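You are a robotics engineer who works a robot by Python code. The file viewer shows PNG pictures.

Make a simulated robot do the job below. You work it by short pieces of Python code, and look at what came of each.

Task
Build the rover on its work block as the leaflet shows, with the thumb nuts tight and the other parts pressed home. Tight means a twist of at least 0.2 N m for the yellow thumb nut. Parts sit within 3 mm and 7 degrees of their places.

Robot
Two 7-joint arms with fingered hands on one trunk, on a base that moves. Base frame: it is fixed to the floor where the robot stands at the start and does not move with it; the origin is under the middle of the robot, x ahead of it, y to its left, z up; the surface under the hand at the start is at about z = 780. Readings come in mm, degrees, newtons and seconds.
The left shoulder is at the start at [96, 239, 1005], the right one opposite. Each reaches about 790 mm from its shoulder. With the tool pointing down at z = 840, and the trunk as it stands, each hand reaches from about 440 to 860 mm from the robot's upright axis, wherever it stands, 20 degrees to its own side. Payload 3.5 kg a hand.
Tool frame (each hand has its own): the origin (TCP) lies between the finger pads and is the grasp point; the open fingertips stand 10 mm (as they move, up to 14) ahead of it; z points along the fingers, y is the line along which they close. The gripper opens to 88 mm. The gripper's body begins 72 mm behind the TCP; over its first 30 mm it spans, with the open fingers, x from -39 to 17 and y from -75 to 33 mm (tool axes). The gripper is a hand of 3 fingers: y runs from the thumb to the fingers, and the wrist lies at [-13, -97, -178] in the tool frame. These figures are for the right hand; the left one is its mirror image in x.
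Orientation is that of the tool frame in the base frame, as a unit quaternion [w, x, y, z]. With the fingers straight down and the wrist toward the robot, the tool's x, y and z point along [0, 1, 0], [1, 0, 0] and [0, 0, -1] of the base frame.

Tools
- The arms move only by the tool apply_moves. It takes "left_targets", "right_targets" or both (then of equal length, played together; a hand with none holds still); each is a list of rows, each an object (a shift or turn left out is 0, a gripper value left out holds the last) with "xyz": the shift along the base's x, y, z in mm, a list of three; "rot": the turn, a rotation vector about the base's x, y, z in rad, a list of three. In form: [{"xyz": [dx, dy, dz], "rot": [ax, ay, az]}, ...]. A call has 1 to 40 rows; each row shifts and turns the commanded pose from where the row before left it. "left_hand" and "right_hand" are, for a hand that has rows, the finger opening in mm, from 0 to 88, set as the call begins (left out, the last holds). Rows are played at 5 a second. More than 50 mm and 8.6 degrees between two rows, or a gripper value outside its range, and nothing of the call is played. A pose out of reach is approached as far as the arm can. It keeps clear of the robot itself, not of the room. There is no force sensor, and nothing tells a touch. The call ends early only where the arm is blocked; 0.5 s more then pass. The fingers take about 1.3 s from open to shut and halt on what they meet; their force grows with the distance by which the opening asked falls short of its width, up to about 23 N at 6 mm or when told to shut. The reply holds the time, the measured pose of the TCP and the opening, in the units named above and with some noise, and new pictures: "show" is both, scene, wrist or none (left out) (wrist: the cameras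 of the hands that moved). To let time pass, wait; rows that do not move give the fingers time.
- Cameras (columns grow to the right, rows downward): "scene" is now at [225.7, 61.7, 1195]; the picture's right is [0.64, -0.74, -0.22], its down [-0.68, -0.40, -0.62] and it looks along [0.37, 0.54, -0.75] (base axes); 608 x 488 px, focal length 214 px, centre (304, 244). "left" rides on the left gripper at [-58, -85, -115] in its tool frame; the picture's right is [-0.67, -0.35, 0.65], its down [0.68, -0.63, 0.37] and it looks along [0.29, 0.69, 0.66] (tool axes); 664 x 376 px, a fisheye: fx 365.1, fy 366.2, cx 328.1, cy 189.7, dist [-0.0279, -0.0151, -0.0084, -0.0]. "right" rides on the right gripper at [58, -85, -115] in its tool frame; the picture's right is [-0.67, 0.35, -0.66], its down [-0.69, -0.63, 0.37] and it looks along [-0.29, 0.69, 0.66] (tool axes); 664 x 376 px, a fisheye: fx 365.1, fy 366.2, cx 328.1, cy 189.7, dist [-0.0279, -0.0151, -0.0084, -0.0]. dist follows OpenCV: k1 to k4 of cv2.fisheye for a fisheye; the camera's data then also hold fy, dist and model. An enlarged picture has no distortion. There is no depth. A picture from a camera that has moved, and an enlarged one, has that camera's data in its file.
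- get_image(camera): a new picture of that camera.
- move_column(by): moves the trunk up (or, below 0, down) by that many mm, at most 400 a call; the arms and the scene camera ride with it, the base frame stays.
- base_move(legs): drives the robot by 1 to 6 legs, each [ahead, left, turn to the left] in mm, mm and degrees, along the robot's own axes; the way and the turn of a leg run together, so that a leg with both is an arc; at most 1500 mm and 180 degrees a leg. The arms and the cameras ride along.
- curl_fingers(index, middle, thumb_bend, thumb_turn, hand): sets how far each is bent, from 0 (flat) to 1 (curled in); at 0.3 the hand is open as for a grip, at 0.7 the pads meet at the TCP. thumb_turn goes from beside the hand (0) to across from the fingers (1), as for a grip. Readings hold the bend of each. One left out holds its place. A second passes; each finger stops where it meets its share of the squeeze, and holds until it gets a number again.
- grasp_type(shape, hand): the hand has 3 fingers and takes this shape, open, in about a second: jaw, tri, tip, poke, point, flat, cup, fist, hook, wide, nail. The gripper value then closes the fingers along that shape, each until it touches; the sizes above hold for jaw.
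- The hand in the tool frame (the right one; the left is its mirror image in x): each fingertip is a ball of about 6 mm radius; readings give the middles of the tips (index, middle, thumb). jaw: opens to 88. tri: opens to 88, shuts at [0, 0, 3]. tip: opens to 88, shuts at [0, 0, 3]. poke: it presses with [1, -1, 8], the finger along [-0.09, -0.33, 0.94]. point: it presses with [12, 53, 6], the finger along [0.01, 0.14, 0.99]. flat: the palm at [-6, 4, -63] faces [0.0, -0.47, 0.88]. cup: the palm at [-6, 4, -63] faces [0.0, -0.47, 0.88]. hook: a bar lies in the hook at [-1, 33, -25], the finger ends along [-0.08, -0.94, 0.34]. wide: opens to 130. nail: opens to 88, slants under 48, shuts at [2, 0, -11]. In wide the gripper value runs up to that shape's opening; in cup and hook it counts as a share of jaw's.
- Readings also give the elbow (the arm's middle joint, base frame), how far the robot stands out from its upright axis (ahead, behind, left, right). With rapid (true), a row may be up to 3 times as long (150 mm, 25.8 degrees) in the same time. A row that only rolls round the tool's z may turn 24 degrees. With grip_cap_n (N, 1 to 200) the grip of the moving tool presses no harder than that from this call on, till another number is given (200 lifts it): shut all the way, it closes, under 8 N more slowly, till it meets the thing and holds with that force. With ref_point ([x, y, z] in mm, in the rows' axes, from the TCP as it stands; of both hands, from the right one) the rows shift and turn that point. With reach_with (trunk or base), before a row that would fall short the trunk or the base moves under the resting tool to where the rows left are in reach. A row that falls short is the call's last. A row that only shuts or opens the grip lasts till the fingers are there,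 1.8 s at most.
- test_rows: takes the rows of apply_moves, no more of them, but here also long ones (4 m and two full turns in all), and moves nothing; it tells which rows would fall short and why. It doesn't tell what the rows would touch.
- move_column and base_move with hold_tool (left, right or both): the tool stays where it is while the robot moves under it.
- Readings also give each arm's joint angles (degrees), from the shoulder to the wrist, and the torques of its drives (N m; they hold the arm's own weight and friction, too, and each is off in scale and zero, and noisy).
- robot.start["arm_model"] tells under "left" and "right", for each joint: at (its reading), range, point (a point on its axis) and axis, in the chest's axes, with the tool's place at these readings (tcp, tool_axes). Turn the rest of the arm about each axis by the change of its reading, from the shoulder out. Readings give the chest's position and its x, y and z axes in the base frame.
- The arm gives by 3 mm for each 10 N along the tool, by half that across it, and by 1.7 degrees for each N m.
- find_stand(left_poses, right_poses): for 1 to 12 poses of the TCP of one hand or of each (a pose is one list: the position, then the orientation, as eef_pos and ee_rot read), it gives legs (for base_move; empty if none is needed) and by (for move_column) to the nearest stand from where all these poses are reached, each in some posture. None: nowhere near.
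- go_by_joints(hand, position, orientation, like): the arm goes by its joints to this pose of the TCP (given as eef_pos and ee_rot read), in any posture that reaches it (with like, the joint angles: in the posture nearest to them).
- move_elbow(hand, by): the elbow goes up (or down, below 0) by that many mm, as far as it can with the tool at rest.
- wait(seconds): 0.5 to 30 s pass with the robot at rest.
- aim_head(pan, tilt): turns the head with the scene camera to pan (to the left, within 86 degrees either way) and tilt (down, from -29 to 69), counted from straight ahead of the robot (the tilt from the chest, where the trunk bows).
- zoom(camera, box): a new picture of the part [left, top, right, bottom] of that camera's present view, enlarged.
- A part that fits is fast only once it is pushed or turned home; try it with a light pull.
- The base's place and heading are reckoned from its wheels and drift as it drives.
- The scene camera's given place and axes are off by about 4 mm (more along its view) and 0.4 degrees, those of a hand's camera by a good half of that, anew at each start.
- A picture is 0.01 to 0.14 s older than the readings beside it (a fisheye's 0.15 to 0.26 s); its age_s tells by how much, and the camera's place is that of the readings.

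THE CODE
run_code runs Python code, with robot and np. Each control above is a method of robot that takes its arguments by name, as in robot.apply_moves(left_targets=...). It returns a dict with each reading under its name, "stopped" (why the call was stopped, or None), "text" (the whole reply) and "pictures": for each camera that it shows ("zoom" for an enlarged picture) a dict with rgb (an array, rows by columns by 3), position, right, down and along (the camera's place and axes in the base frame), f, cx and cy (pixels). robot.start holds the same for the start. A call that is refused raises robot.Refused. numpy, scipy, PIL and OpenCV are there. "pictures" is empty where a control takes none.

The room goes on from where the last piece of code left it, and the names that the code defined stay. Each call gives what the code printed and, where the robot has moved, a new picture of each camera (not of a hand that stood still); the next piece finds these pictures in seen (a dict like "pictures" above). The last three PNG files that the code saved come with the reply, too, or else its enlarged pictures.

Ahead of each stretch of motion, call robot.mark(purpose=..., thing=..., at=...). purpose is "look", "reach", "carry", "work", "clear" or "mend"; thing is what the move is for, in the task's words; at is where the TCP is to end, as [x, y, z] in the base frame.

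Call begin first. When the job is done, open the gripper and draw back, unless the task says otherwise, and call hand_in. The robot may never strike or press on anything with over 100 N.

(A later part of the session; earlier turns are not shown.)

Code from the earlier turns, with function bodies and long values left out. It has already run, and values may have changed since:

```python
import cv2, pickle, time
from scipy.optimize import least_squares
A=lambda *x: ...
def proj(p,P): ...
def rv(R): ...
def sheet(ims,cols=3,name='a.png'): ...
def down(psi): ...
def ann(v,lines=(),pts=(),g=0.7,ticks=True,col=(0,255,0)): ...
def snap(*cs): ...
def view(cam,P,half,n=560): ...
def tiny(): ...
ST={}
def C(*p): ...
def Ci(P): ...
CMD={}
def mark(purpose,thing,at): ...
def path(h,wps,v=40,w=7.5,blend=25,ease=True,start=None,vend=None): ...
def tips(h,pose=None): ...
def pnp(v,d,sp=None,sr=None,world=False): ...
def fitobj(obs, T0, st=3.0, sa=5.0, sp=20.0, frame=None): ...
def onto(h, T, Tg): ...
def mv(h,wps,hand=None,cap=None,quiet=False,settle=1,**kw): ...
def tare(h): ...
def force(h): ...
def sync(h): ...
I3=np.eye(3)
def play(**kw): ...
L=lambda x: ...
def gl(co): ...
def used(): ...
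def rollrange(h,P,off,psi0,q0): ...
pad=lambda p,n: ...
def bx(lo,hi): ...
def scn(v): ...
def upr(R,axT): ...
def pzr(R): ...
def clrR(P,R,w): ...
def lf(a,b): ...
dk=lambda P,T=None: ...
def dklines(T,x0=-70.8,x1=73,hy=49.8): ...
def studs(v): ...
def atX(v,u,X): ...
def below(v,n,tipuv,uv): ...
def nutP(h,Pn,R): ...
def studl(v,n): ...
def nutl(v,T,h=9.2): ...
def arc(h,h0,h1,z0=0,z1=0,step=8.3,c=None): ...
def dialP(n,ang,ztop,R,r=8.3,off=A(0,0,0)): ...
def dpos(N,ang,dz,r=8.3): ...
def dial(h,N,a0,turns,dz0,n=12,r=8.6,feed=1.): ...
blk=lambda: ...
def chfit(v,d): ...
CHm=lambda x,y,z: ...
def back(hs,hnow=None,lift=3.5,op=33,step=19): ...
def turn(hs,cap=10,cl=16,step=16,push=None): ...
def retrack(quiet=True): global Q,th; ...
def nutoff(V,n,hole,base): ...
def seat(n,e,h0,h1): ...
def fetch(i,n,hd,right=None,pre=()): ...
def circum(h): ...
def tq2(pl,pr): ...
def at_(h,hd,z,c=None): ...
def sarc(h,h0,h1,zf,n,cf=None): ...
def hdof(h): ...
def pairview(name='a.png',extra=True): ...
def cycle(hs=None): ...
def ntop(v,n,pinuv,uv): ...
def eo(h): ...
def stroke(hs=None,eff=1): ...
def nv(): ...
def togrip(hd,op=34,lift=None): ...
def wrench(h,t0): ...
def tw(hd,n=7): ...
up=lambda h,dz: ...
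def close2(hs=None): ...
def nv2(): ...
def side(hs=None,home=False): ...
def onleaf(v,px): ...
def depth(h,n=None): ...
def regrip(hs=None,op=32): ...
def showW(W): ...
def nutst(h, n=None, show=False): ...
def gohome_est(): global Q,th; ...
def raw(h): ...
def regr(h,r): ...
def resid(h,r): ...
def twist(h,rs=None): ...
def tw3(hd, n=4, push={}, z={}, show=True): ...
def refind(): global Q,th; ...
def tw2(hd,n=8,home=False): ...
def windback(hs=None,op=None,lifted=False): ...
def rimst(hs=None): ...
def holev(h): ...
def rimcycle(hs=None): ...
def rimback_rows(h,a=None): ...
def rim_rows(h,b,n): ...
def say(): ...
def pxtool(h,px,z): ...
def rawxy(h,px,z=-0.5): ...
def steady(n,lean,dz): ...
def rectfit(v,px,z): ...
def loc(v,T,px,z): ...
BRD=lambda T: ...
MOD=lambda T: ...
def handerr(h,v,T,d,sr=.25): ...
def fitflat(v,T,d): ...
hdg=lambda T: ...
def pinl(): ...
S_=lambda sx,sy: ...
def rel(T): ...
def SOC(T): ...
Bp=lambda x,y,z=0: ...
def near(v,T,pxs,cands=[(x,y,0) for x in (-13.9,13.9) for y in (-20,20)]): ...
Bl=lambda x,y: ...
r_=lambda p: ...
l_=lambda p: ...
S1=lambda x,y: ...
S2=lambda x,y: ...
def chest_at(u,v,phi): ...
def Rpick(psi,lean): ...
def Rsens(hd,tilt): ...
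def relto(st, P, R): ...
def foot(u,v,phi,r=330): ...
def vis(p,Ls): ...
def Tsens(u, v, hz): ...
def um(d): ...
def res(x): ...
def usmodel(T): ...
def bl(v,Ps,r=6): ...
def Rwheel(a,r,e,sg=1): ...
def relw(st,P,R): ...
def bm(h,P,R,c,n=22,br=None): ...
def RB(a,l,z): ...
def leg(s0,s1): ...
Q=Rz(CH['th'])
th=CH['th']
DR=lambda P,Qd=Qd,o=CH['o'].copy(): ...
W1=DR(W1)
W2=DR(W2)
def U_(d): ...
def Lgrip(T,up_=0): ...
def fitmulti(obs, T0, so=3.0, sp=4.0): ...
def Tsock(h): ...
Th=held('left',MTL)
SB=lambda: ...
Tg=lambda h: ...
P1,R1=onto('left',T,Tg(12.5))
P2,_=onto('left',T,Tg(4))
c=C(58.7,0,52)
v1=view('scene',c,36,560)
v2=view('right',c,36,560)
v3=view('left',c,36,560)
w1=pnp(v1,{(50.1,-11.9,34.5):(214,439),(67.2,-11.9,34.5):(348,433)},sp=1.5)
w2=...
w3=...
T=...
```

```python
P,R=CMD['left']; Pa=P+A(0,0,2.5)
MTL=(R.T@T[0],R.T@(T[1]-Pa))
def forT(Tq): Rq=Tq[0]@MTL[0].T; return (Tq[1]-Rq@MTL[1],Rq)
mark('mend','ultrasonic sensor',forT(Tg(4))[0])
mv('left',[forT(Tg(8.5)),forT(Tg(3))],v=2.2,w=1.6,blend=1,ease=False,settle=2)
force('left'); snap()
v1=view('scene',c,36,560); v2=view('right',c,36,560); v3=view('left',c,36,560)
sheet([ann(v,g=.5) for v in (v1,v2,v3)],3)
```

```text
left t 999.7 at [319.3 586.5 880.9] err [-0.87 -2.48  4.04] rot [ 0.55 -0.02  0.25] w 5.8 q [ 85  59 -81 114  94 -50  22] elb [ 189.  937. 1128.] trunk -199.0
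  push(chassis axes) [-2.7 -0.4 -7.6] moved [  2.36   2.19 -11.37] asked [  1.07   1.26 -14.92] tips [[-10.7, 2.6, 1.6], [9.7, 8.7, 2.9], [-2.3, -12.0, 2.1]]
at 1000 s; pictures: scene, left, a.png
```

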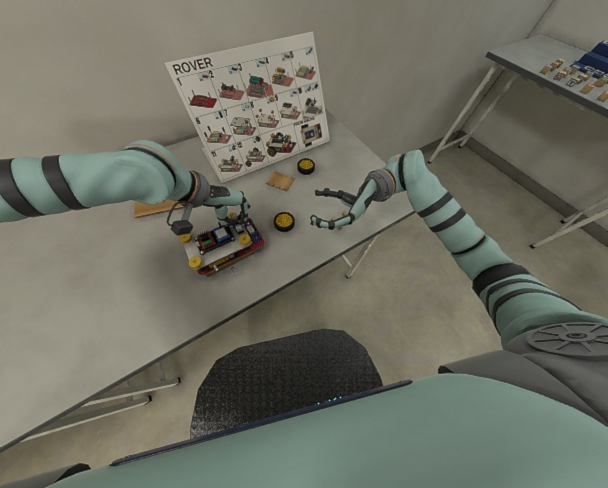

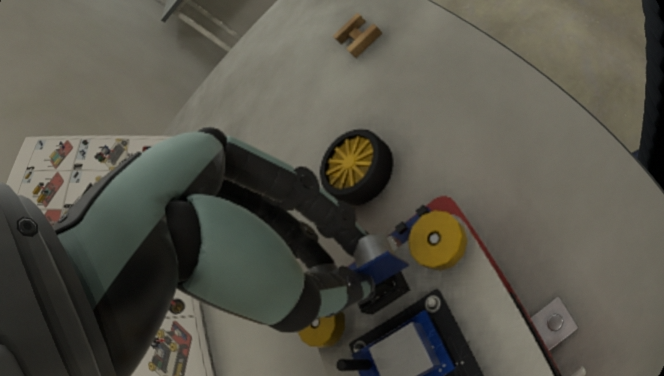

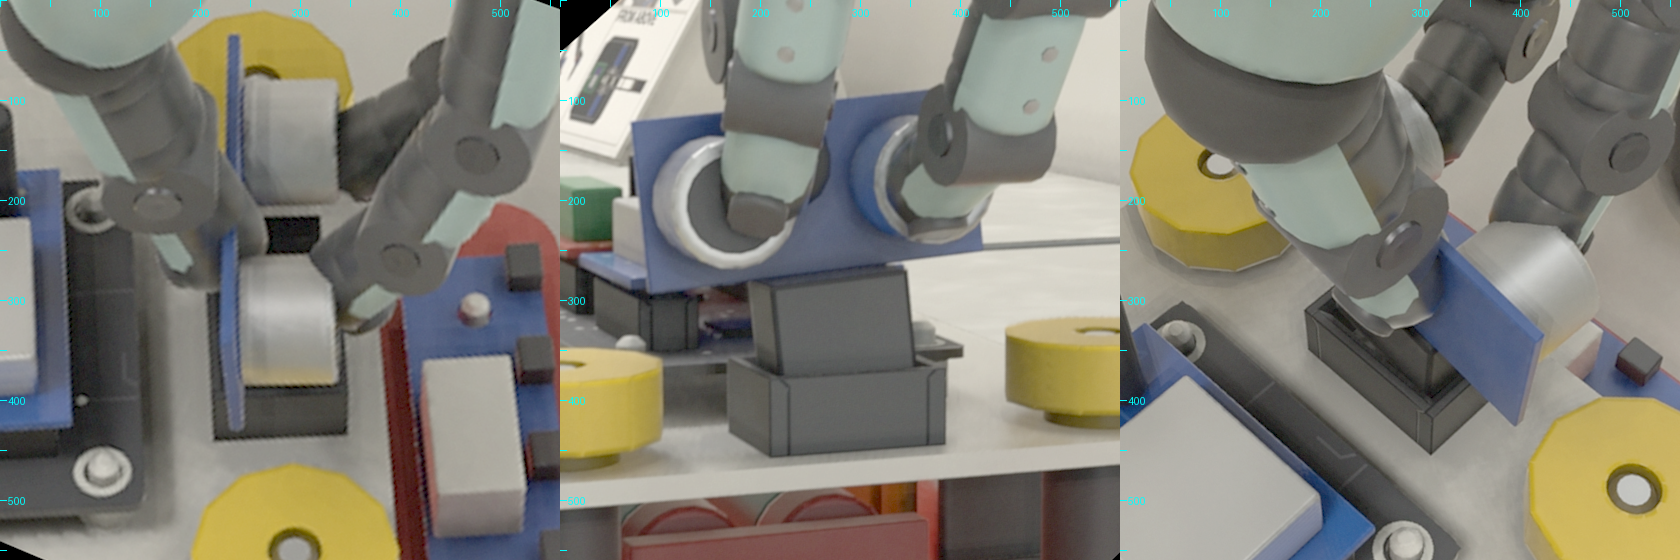

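```python
print(ST['left_bend'])
Pn=P1+A(0,0,-1.5)
mark('mend','ultrasonic sensor',Pn)
p=path('left',[(Pn,R1)],v=2.5,w=1.5,ease=False)
play(left=p+[p[-1]]*3,lh=6.5,cap=200)
force('left'); snap(); print(ST['left_bend'])
c=C(58.7,0,55)
v1=view('scene',c,36,560); v2=view('right',c,36,560); v3=view('left',c,36,560)
sheet([ann(v,g=.5) for v in (v1,v2,v3)],3)
```

```text
[0.71, 0.68, 0.65, 1.0]
left t 1001.6 at [318.7 588.9 886.3] err [-0.17 -0.06 -0.17] rot [0.42 0.05 0.28] w 8.3 q [ 84  60 -79 115  94 -47  16] elb [ 180.  945. 1125.] trunk -199.0
  push(chassis axes) [-1.1 -0.4  1.2] moved [ 0.68  0.92 -5.24] asked [ 0.66  0.03 -5.31] tips [[-5.0, 8.5, 3.0], [9.7, 8.7, 2.9], [-0.7, -10.8, 1.9]]
[0.69, 0.68, 0.66, 1.0]
at 1002 s; pictures: scene, left, a.png
```

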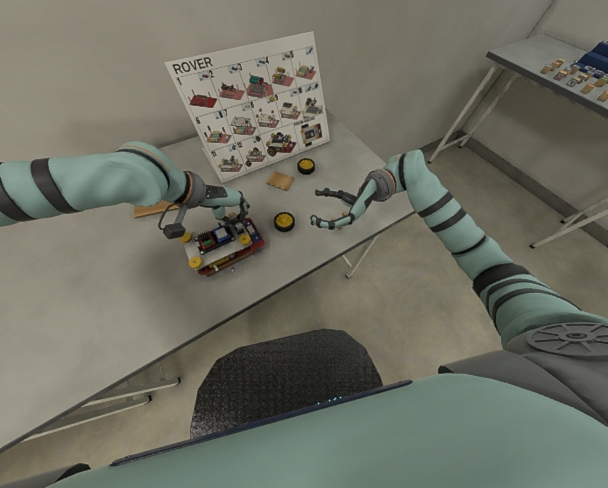

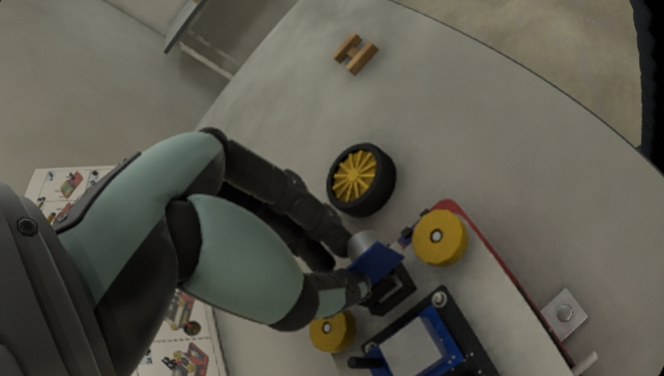

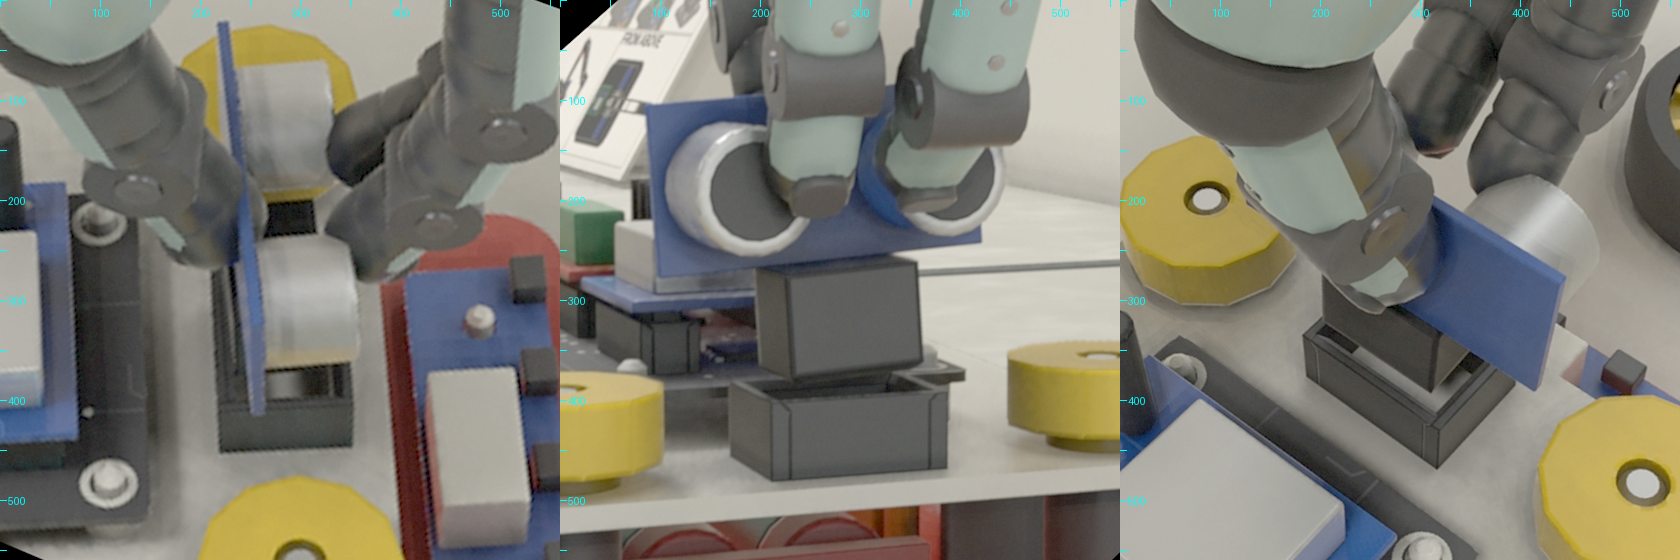

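```python
w=retrack()
Y0,Y1=-12.2,10.8
w1=pnp(v1,{(50.1,Y0,34.5):(219,451),(67.2,Y0,34.5):(353,445)},sp=1.5)
w2=pnp(v2,{(50.1,Y0,44.5):(169,381),(50.1,Y0,34.5):(171,457),(67.2,Y0,34.5):(212,479),(67.2,Y1,34.5):(387,467)})
w3=pnp(v3,{(50.1,Y1,44.5):(184,333),(50.1,Y1,34.5):(188,376),(50.1,Y0,34.5):(318,467),(50.1,Y0,44.5):(318,421)})
T=fitobj([(w1,{(11.4,8.7,-10.9):(313,200),(1,22.4,10.1):(217,24),(1,-22.4,-10.1):(252,414),(0,-8.7,-23.8):(240,372)}),
 (w2,{(11.4,-8.7,-10.9):(227,271),(11.4,8.7,-10.9):(357,259),(0,-8.7,-10.9):(196,267),(0,-8.7,-23.8):(201,368),(11.4,-8.7,-23.8):(233,378),(11.4,8.7,-23.8):(363,361),(2.6,-22.4,10.1):(90,104),(2.6,-22.4,-10.1):(99,276),(2.6,22.4,-10.1):(421,242)}),
 (w3,{(0,8.7,-23.8):(204,324),(0,-8.7,-23.8):(313,391),(0,-8.7,-10.9):(315,334),(1,-22.4,10.1):(439,281),(1,-22.4,-10.1):(417,391)})],Tg(11),st=8)
rel(T); print('foot corners',[Ci(T[1]+T[0]@A(x,y,-23.8)).round(1) for x in (0,11.4) for y in (-8.7,8.7)])
P,R=CMD['left']; MTL=(R.T@T[0],R.T@(T[1]-P))
mark('carry','ultrasonic sensor',forT(Tg(0))[0])
mv('left',[forT(Tg(11)),forT(Tg(6))],v=1.8,w=1.4,blend=1,ease=False,settle=2)
force('left'); snap()
c=C(58.7,0,52)
v1=view('scene',c,36,560); v2=view('right',c,36,560); v3=view('left',c,36,560)
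sheet([ann(v,g=.5) for v in (v1,v2,v3)],3)
```

```text
vs home [-3.2  6. ] -0.85 61
pnp scene [ 0.42  0.03 -0.48 -0.01 -0.01  0.01] px [1.9 1.8]
pnp right [0.29 3.1  0.36 0.39 0.25 0.03] px [1.3 0.9 2.  1.8]
pnp left [ 0.31  0.29 -0.69 -0.04 -0.38 -0.02] px [0.3 0.7 2.6 3.1]
fit px [array([2.7, 2.6, 2.6, 5.7]), array([3.4, 3. , 1.5, 2. , 1. , 2.9, 7.4, 3.5, 2.7]), array([4.6, 3.5, 1.5, 3.1, 8. ])] sd [0.06 0.08 0.06 0.28 0.17 0.22]
at [51.9 -1.3 70.7] rot [ 2.8 -1.1  1.9]
foot corners [array([52.6, -8.8, 46.5]), array([52.1,  8.5, 47.4]), array([64. , -8.5, 46.7]), array([63.5,  8.9, 47.6])]
left t 1003.7 at [319.2 588.8 879.6] err [-0.51  0.64 -0.41] rot [ 0.48 -0.09  0.37] w 7.4 q [ 84  59 -79 112 101 -48  10] elb [ 184.  939. 1118.] trunk -199.0
  push(chassis axes) [-2.5 -0.6  2.6] moved [  1.62   2.11 -11.68] asked [  1.7    0.55 -11.78] tips [[-5.0, 8.5, 3.0], [9.3, 9.0, 3.9], [0.3, -11.7, 1.8]]
at 1004 s; pictures: scene, left, a.png
```

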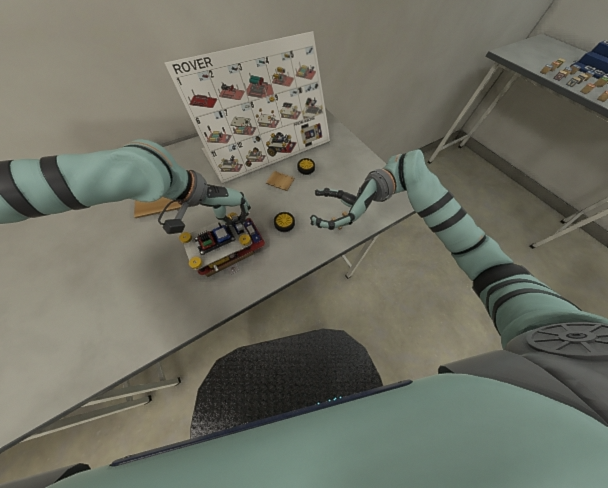

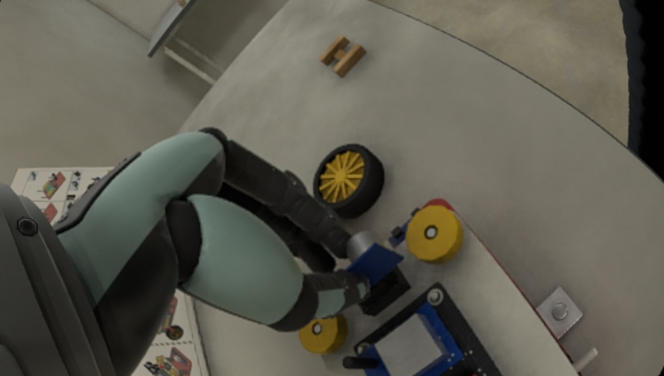

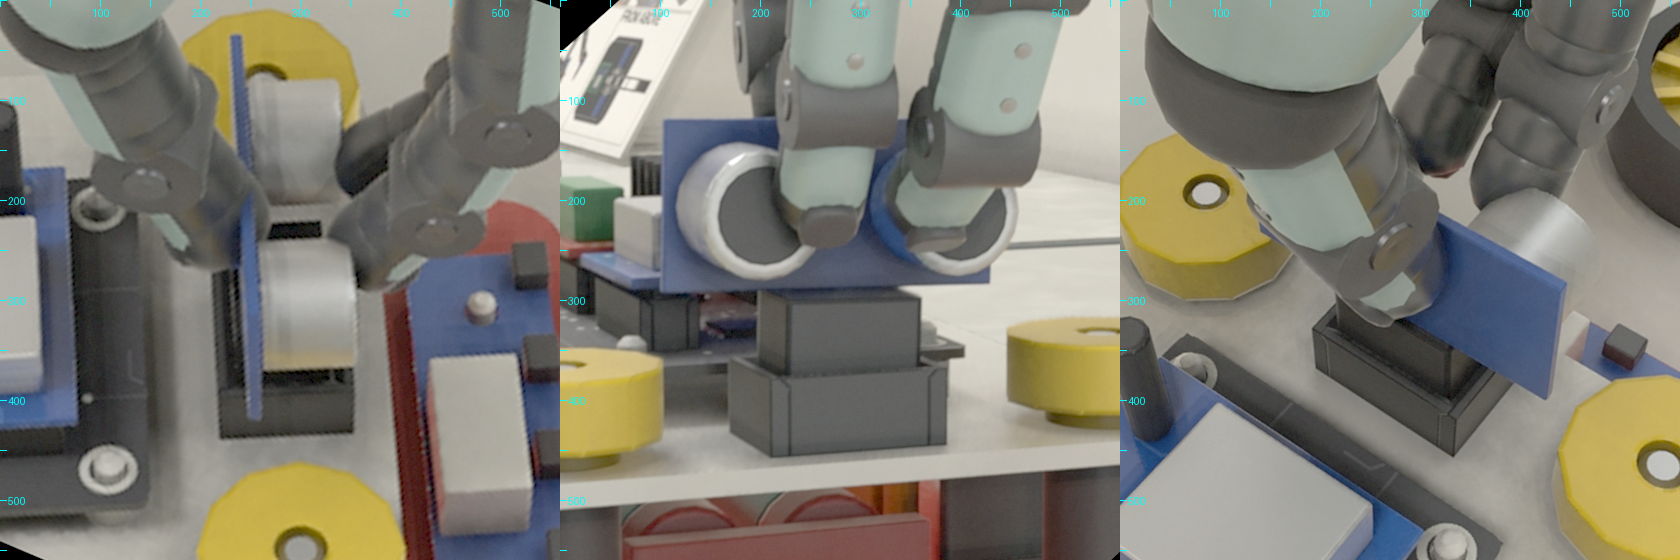

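```python
tare('left')
P,R=CMD['left']
mark('work','ultrasonic sensor',P-A(0,0,7))
mv('left',[(P-A(0,0,9.5)-Q[:,1]*0.6,R)],v=2.2,ease=False,settle=2)
force('left'); snap()
v1=view('scene',c,36,560); v2=view('right',c,36,560); v3=view('left',c,36,560)
sheet([ann(v,g=.5) for v in (v1,v2,v3)],3)
```

```text
left t 1005.6 at [319.1 588.1 870.7] err [-0.04  0.14  0.19] rot [ 0.48 -0.09  0.37] w 5.9 q [ 82  58 -80 112 100 -48  10] elb [ 186.  940. 1114.] trunk -199.0
  push(chassis axes) [ 0.7 -0.  -3.8] moved [ 0.16 -1.02 -9.31] asked [ 0.  -0.6 -9.5] tips [[-5.7, 6.5, 3.5], [9.3, 8.9, 2.8], [0.0, -10.6, 3.3]]
at 1006 s; pictures: scene, left, a.png
```

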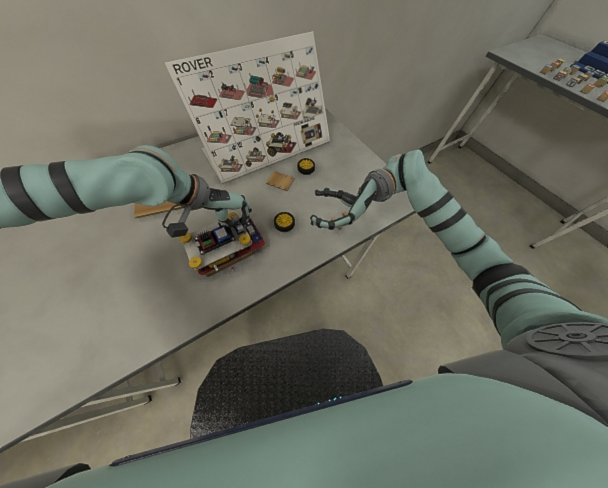

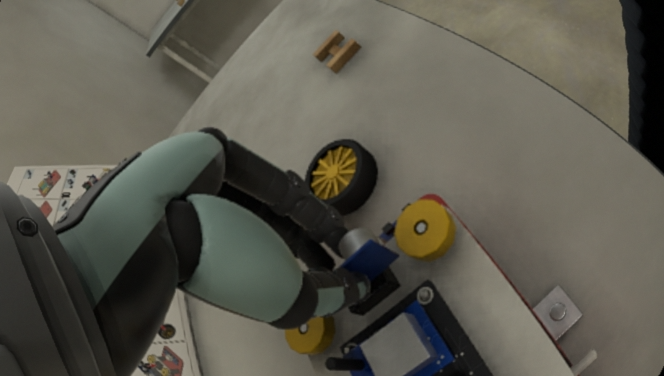

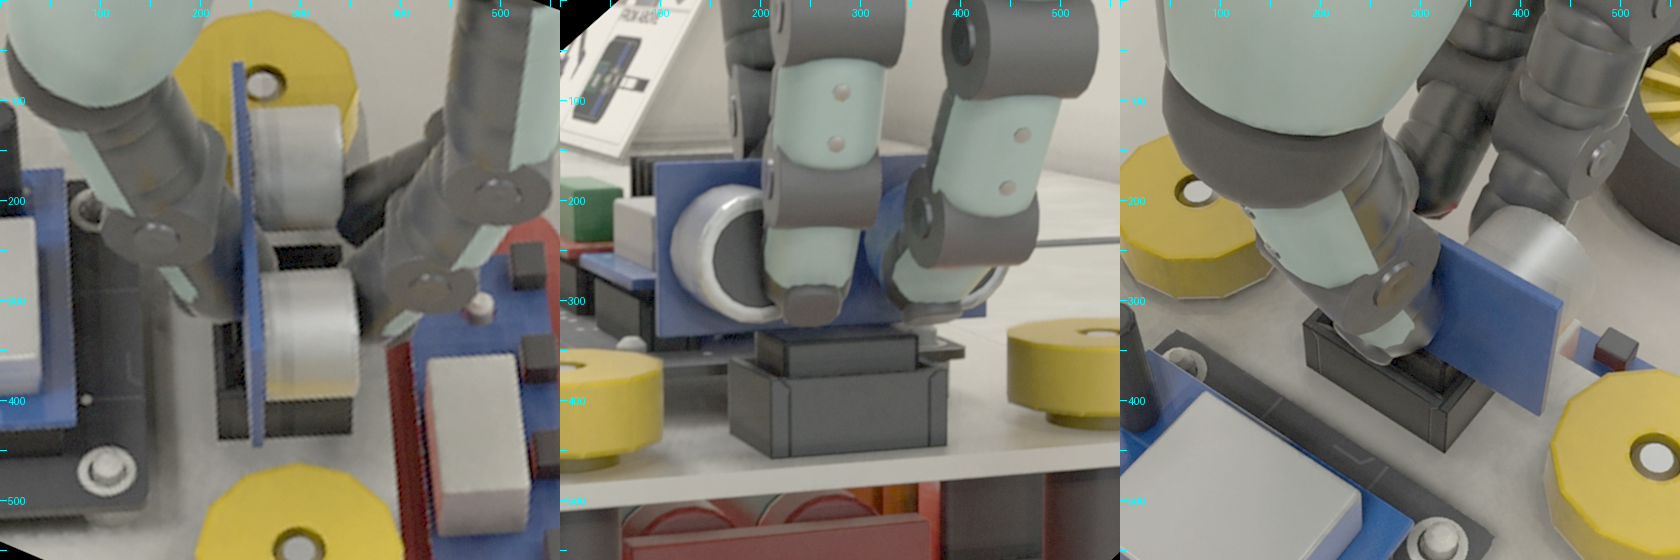

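```python
sync('left'); P,R=CMD['left']
print([Ci(t).round(1) for t in tips('left')],np.degrees(rv(down(th).T@R)).round(1))
Rn=down(th)
Pn=C(55.3,-2.7,58.3+12.7+3)
mark('work','ultrasonic sensor',Pn)
play(left=[(P+A(0,0,1),R)],lh=21,quiet=True)
mv('left',[(P+A(0,0,20),R),(Pn+A(0,0,9),Rn)],v=10,w=3,blend=6,settle=0,quiet=True)
p=path('left',[(Pn+A(0,0,4),Rn)],v=2.5,ease=False)
play(left=p+[p[-1]]*2,lh=2)
tare('left'); snap()
c=C(58.7,0,60)
v1=view('scene',c,36,560); v2=view('right',c,36,560); v3=view('left',c,36,560)
print([Ci(t).round(1) for t in tips('left')])
sheet([ann(v,bl(v,tips('left')) if v is v1 else [],g=.5) for v in (v1,v2,v3)],3)
```

```text
sync left [ 0.13  0.37 -0.43] read [-0.17 -0.23  0.63]
[array([67.9, -9.2, 55.8]), array([70.8,  5.7, 55.9]), array([51. , -2.9, 55.7])] [-0.3 -2.5  2.1]
left t 1008.7 at [317.6 594.3 888.8] err [-0.   -0.08 -0.22] rot [0.56 0.1  0.17] w 1.4 q [ 87  61 -81 116  96 -48  16] elb [ 185.  945. 1133.] trunk -199.0
[array([61.4, -8.5, 75.3]), array([62.4,  7.2, 74.5]), array([47.6, -2.4, 76.5])]
at 1009 s; pictures: scene, left, a.png
```

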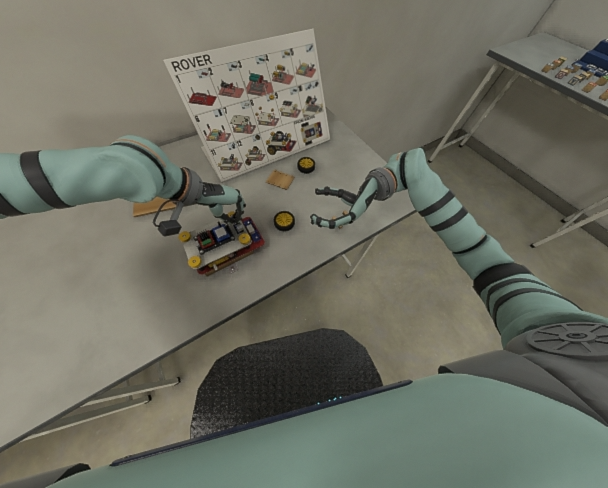

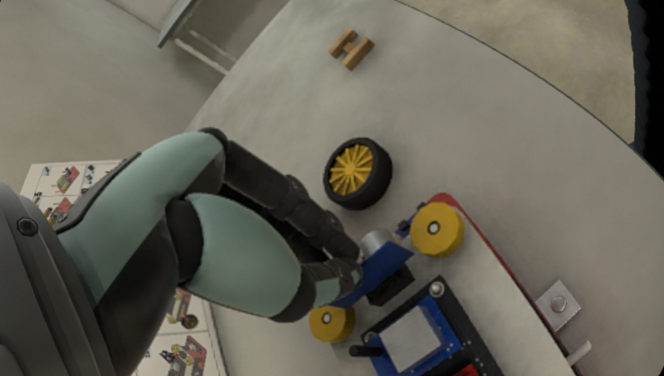

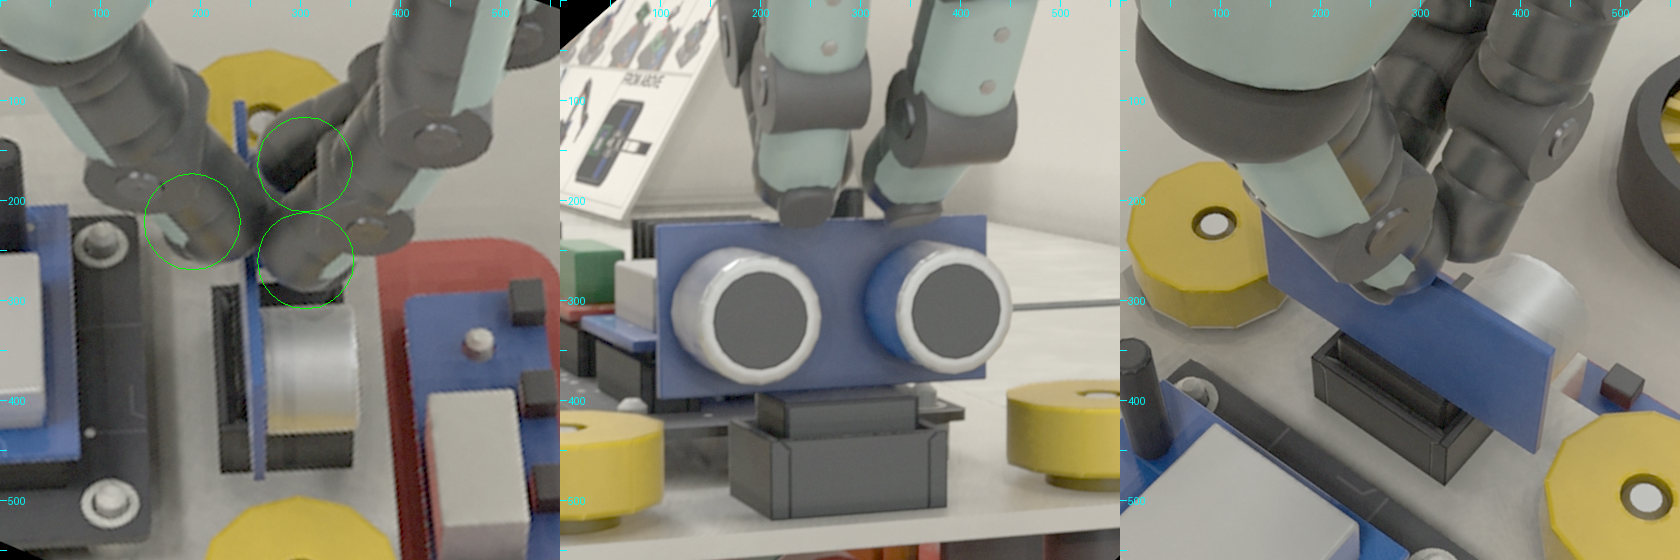

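```python
P,R=CMD['left']
mark('work','ultrasonic sensor',P-A(0,0,7))
mv('left',[(P-A(0,0,12)+Q[:,0]*0.3,R)],v=2.5,ease=False,settle=2)
F=force('left'); snap()
v1=view('scene',c,36,560); v2=view('right',c,36,560); v3=view('left',c,36,560)
sheet([ann(v,g=.5) for v in (v1,v2,v3)],3)
```

```text
left t 1010.5 at [318.  593.2 886.4] err [ 0.3  -0.9   9.38] rot [ 0.02 -0.11  0.17] w 3.7 q [ 86  61 -81 115  95 -47  16] elb [ 185.  948. 1131.] trunk -199.0
  push(chassis axes) [ -1.3  -2.3 -20.2] moved [ 0.5  -1.38 -3.76] asked [  0.3   0.  -12. ] tips [[-4.9, 4.7, 3.1], [8.8, 5.9, 3.4], [0.2, -8.3, 1.3]]
at 1010 s; pictures: scene, left, a.png
```

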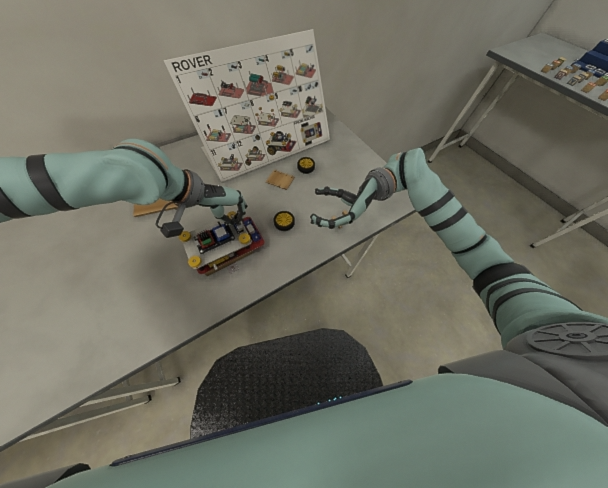

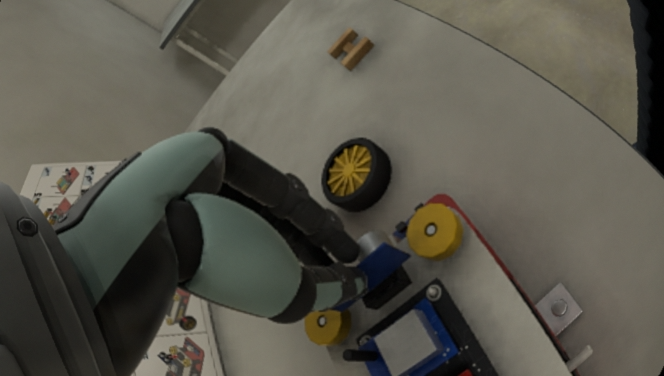

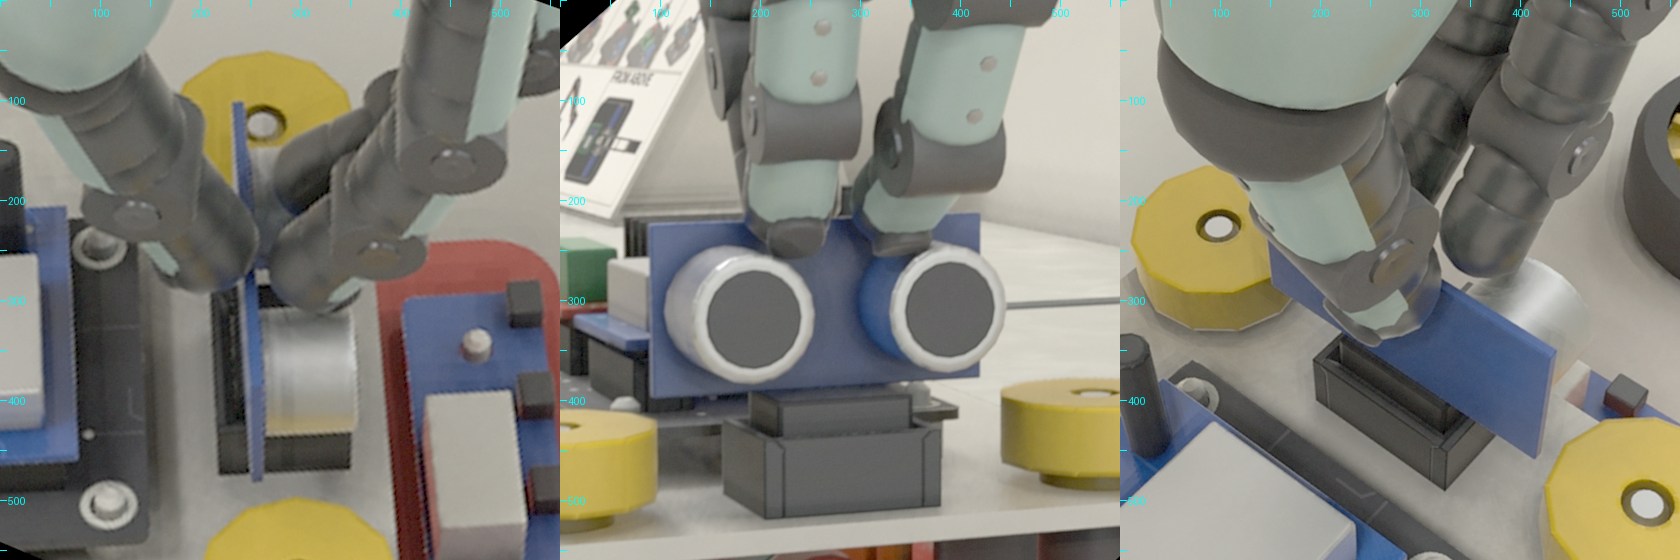

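```python
w=retrack()
w1=pnp(v1,{(50.1,Y0,34.5):(219,474),(67.2,Y0,34.5):(351,469)},sp=1.5)
w2=pnp(v2,{(50.1,Y0,44.5):(162,422),(50.1,Y0,34.5):(164,496),(67.2,Y0,34.5):(204,519),(67.2,Y1,34.5):(381,507)})
w3=pnp(v3,{(50.1,Y1,44.5):(193,355),(50.1,Y1,34.5):(197,400),(50.1,Y0,34.5):(326,489),(50.1,Y0,44.5):(326,442)})
T=fitobj([(w1,{(1,22.4,10.1):(233,104),(1,-22.4,-10.1):(252,480)}),
 (w2,{(11.4,-8.7,-10.9):(217,404),(11.4,8.7,-10.9):(351,396),(0,-8.7,-10.9):(189,393),(2.6,-22.4,10.1):(93,224),(2.6,-22.4,-10.1):(96,396),(2.6,22.4,-10.1):(420,377),(2.6,22.4,10.1):(420,213)}),
 (w3,{(1,-22.4,10.1):(432,354),(1,-22.4,-10.1):(417,458),(1,22.4,-10.1):(151,283)})],Tg(0),st=8)
rel(T); print('foot corners',[Ci(T[1]+T[0]@A(x,y,-23.8)).round(1) for x in (0,11.4) for y in (-8.7,8.7)])
# the leaflet's finished rover, for comparison
vl=view('scene',DR(lf(.5,.83)),110,900)
sheet([ann(w2,usmodel(T),g=.6),ann(vl,g=1)],2)
```

```text
vs home [-3.3  6. ] -0.88 60
pnp scene [ 0.39  0.06 -0.26 -0.01 -0.01  0.01] px [1.6 1.6]
pnp right [1.26 3.75 0.34 0.41 0.23 0.06] px [2.2 0.5 2.9 2.6]
pnp left [ 1.18  0.83 -2.22 -0.03 -0.52 -0.  ] px [1.1 1.8 3.1 3.7]
fit px [array([2.2, 0.3]), array([1.2, 3.1, 3.2, 9. , 5.1, 3.7, 7.8]), array([1.9, 6.4, 4.8])] sd [0.06 0.09 0.07 0.44 0.2  0.23]
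at [52.8 -0.8 59.5] rot [ 0.1  0.7 -0.1]
foot corners [array([52.5, -9.4, 35.7]), array([52.6,  8. , 35.7]), array([63.9, -9.5, 35.6]), array([63.9,  7.9, 35.6])]
at 1010 s; pictures: a.png
```

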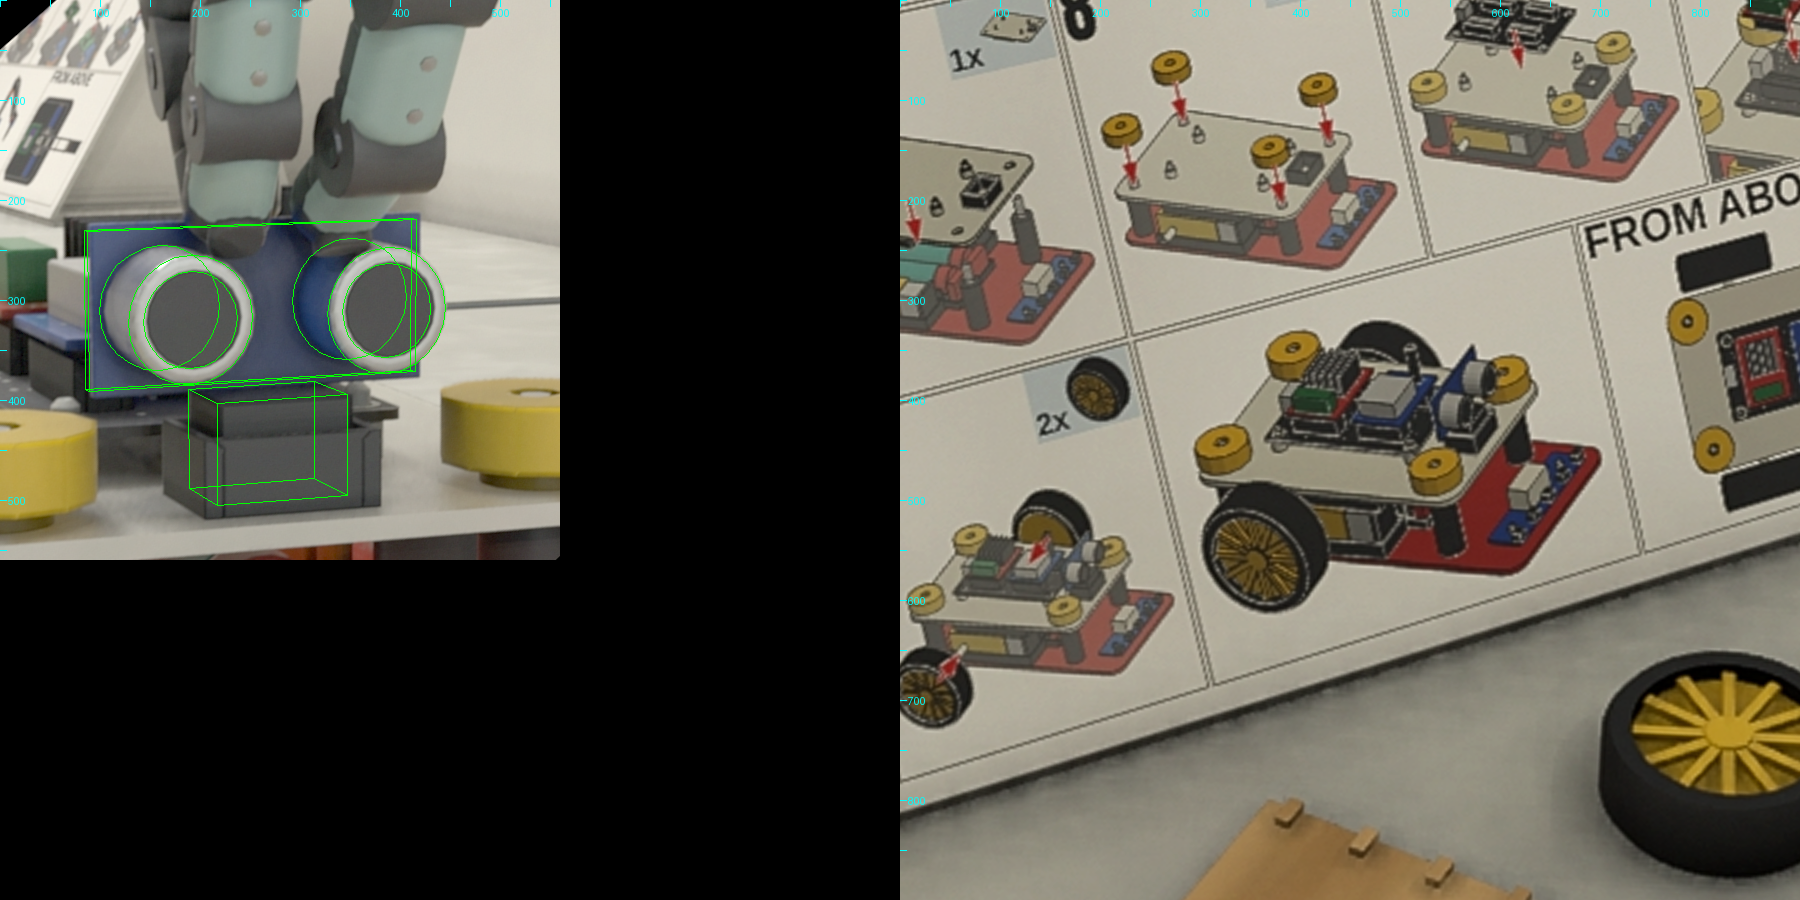

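```python
P,R=CMD['left']
mv('left',[(P-A(0,0,4),R)],v=2,ease=False,settle=1)
F=force('left'); snap()
v2b=view('right',c,36,560); v1b=view('scene',c,36,560)
sheet([ann(v2,g=.5),ann(v2b,g=.5),ann(v1b,g=.5)],3)
```

```text
left t 1011.5 at [317.5 590.2 885.8] err [-0.2  -3.9  12.78] rot [-0.06 -0.36  0.17] w 3.8 q [ 86  61 -81 115  95 -47  16] elb [ 183.  946. 1129.] trunk -199.0
  push(chassis axes) [ -3.   -3.1 -27. ] moved [ 1.16 -1.17 -4.77] asked [  0.3   0.  -16. ] tips [[-4.5, 3.9, 2.0], [9.1, 4.8, 1.9], [-0.2, -9.1, 1.9]]
at 1012 s; pictures: scene, a.png
```

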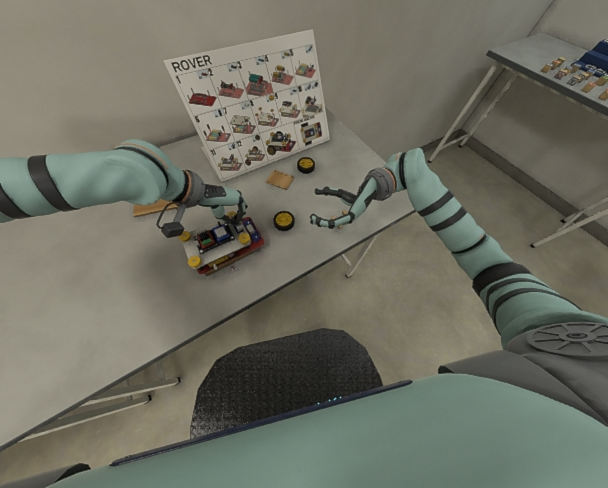

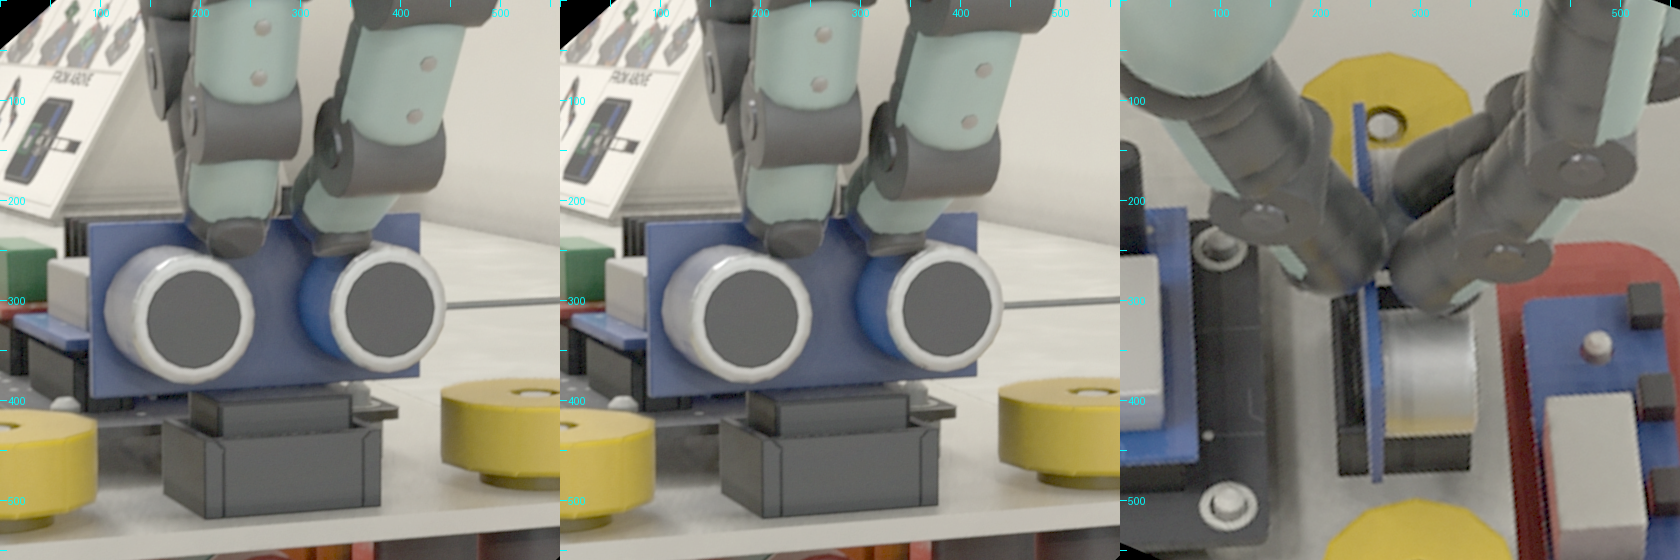

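```python
P,R=CMD['left']
mark('clear','ultrasonic sensor',P+A(0,0,55))
mv('left',[(P+A(0,0,11),R)],v=6,ease=False,settle=0,quiet=True)
mv('left',[(P+A(0,0,55),R)],hand=40,v=14,settle=1,quiet=True)
snap(); w=retrack()
va=view('scene',W1,50,560); vb=view('scene',W2,50,560); vc=view('left',W1,50,560); vd=view('right',C(58.7,0,50),50,560)
sheet([ann(v,g=.6) for v in (va,vb,vc)],3); sheet([ann(vd,g=.6)],1,'b.png')
```

```text
vs home [-3.3  5.9] -0.95 55
at 1014 s; pictures: scene, left, a.png, b.png
```

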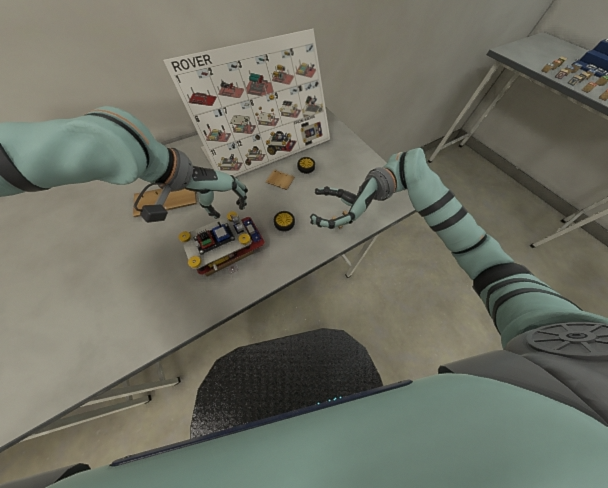

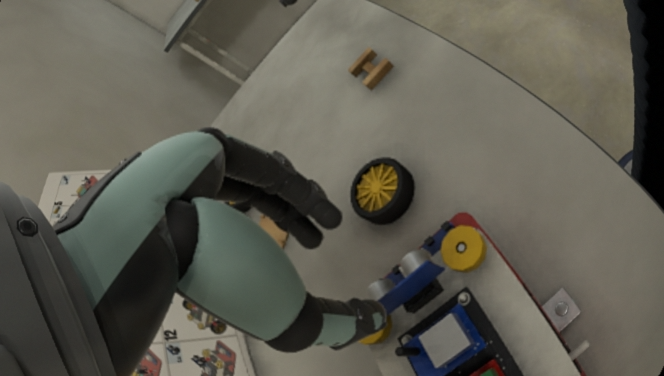

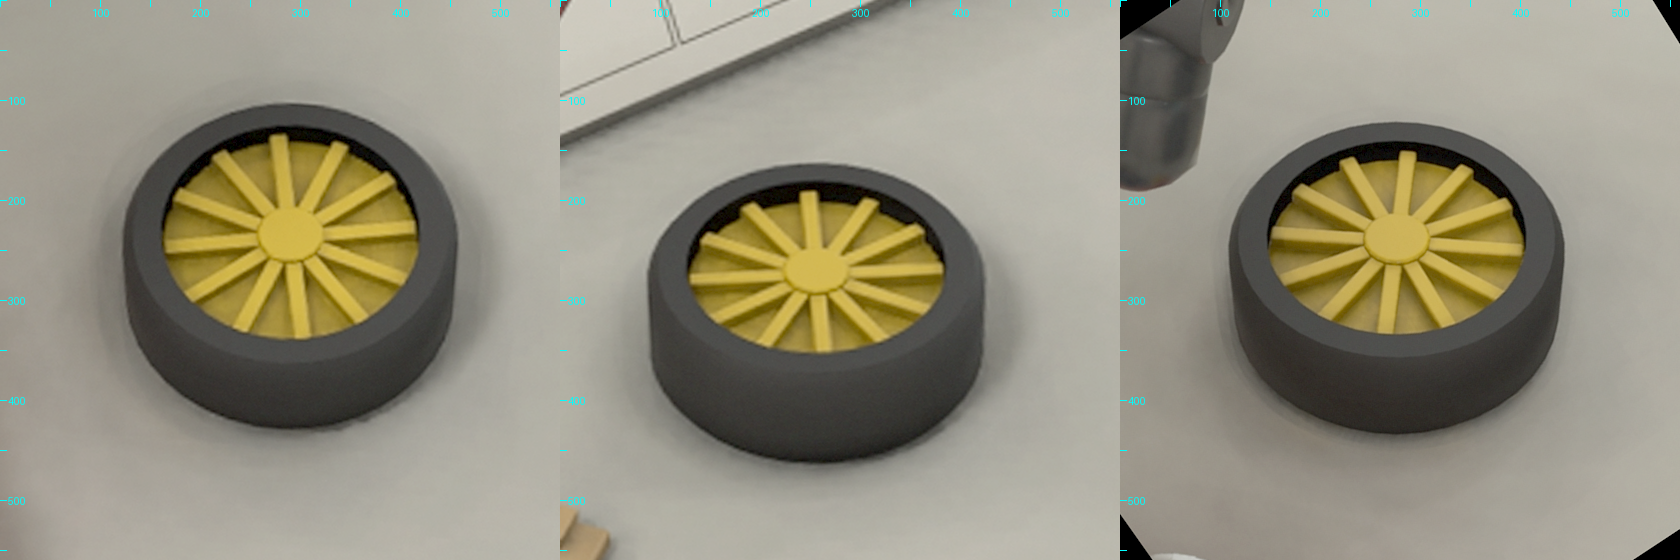

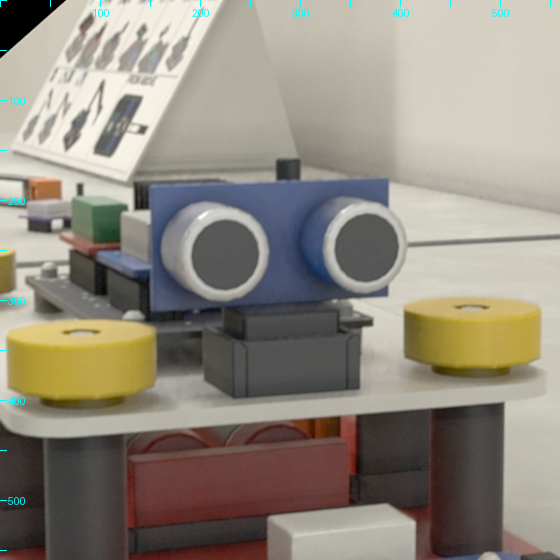

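```python
def circ3(T,r,z,n=72): R,t=T; a=np.linspace(0,2*np.pi,n); return t+(np.stack([r*np.cos(a),r*np.sin(a),z+0*a],1))@R.T
def dpoly(U,q):
    a,b=U[:-1],U[1:]; d=b-a; t=np.clip(((q-a)*d).sum(1)/(d*d).sum(1),0,1); e=q-(a+t[:,None]*d); i=np.argmin((e*e).sum(1)); return np.cross(d[i],e[i])/np.linalg.norm(d[i])
import warnings; warnings.filterwarnings('ignore')
def hull(v,T,prof):
    U=np.concatenate([proj(v,circ3(T,r,z,90)) for r,z in prof]); H=cv2.convexHull(U.astype(np.float32),returnPoints=False)[:,0]; return U[np.r_[H,H[0]]]
def cr2(a,b): return a[0]*b[1]-a[1]*b[0]
def dpoly(U,q):
    a,b=U[:-1],U[1:]; d=b-a; t=np.clip(((q-a)*d).sum(1)/((d*d).sum(1)+1e-9),0,1); e=q-(a+t[:,None]*d); i=np.argmin((e*e).sum(1)); return cr2(d[i],e[i])/(np.linalg.norm(d[i])+1e-9)
obs=[(va,0,dict(i=[(161,236),(419,232),(290,124),(293,339)],o=[(133,236),(449,232),(289,103),(293,360)],s=[(123,245),(458,240),(293,429),(126,300),(456,290)],h=(291,234))),
     (vb,1,dict(i=[(126,268),(385,266),(255,181),(257,353)],o=[(97,268),(415,266),(255,162),(257,372)],s=[(88,280),(426,278),(257,464),(91,350),(423,350)],h=(256,269)))]
def res(x):
    Ro,Rt,Ri,Wd,ch_,hz=x[4:]; r=[]
    for v,k,o in obs:
        T=(I3,A(x[2*k],x[2*k+1],781.5))
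        r+=[dpoly(proj(v,circ3(T,Ri,Wd)),A(q)) for q in o['i']]+[dpoly(proj(v,circ3(T,Rt,Wd)),A(q)) for q in o['o']]
        H=hull(v,T,[(Rt,0),(Ro,ch_),(Ro,Wd-ch_),(Rt,Wd)]); r+=[dpoly(H,A(q)) for q in o['s']]
        r+=list(proj(v,T[1]+A(0,0,hz))-A(o['h']))
    return np.r_[r,(ch_-2.2)/.5]
s=least_squares(res,[*W1[:2],*W2[:2],29.5,27.5,22.5,22,2,21],diff_step=None,x_scale=1,method='lm'); print(s.x.round(2),np.abs(s.fun).max())
WD=s.x[4:].copy(); W1=A(s.x[0],s.x[1],781.5); W2=A(s.x[2],s.x[3],781.5); print(Ci(W1),Ci(W2))
def wmodel(T): Ro,Rt,Ri,Wd,c_,hz=WD; return [circ3(T,r,z) for r,z in ((Ri,Wd),(Rt,Wd),(Ro,Wd-c_),(Ro,c_),(5.8,hz))]
# shafts
vs=view('scene',C(-28,-55,11),25,560); vt=view('left',C(-28,0,11),75,560)
SH=lambda sg:[[C(-28.3+2.7*np.cos(a),sg*y,11+2.7*np.sin(a)) for a in np.linspace(0,6.284,20)] for y in (48,60)]
sheet([ann(va,wmodel((I3,W1)),g=.6),ann(vb,wmodel((I3,W2)),g=.6),ann(vs,SH(-1),g=.8)],3)
vl=view('scene',DR(lf(.88,.83)),55,700); vl2=view('scene',DR(lf(.3,.83)),55,700); sheet([ann(vl,g=1),ann(vl2,g=1)],2,'b.png')
```

```text
[360.58 475.21 568.35 367.87  29.86  27.99  22.97  21.81   2.5   20.55] 2.018308133983728
[182.04  -1.31 -29.52] [352.09 159.23 -29.52]
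at 1014 s; pictures: a.png, b.png
```

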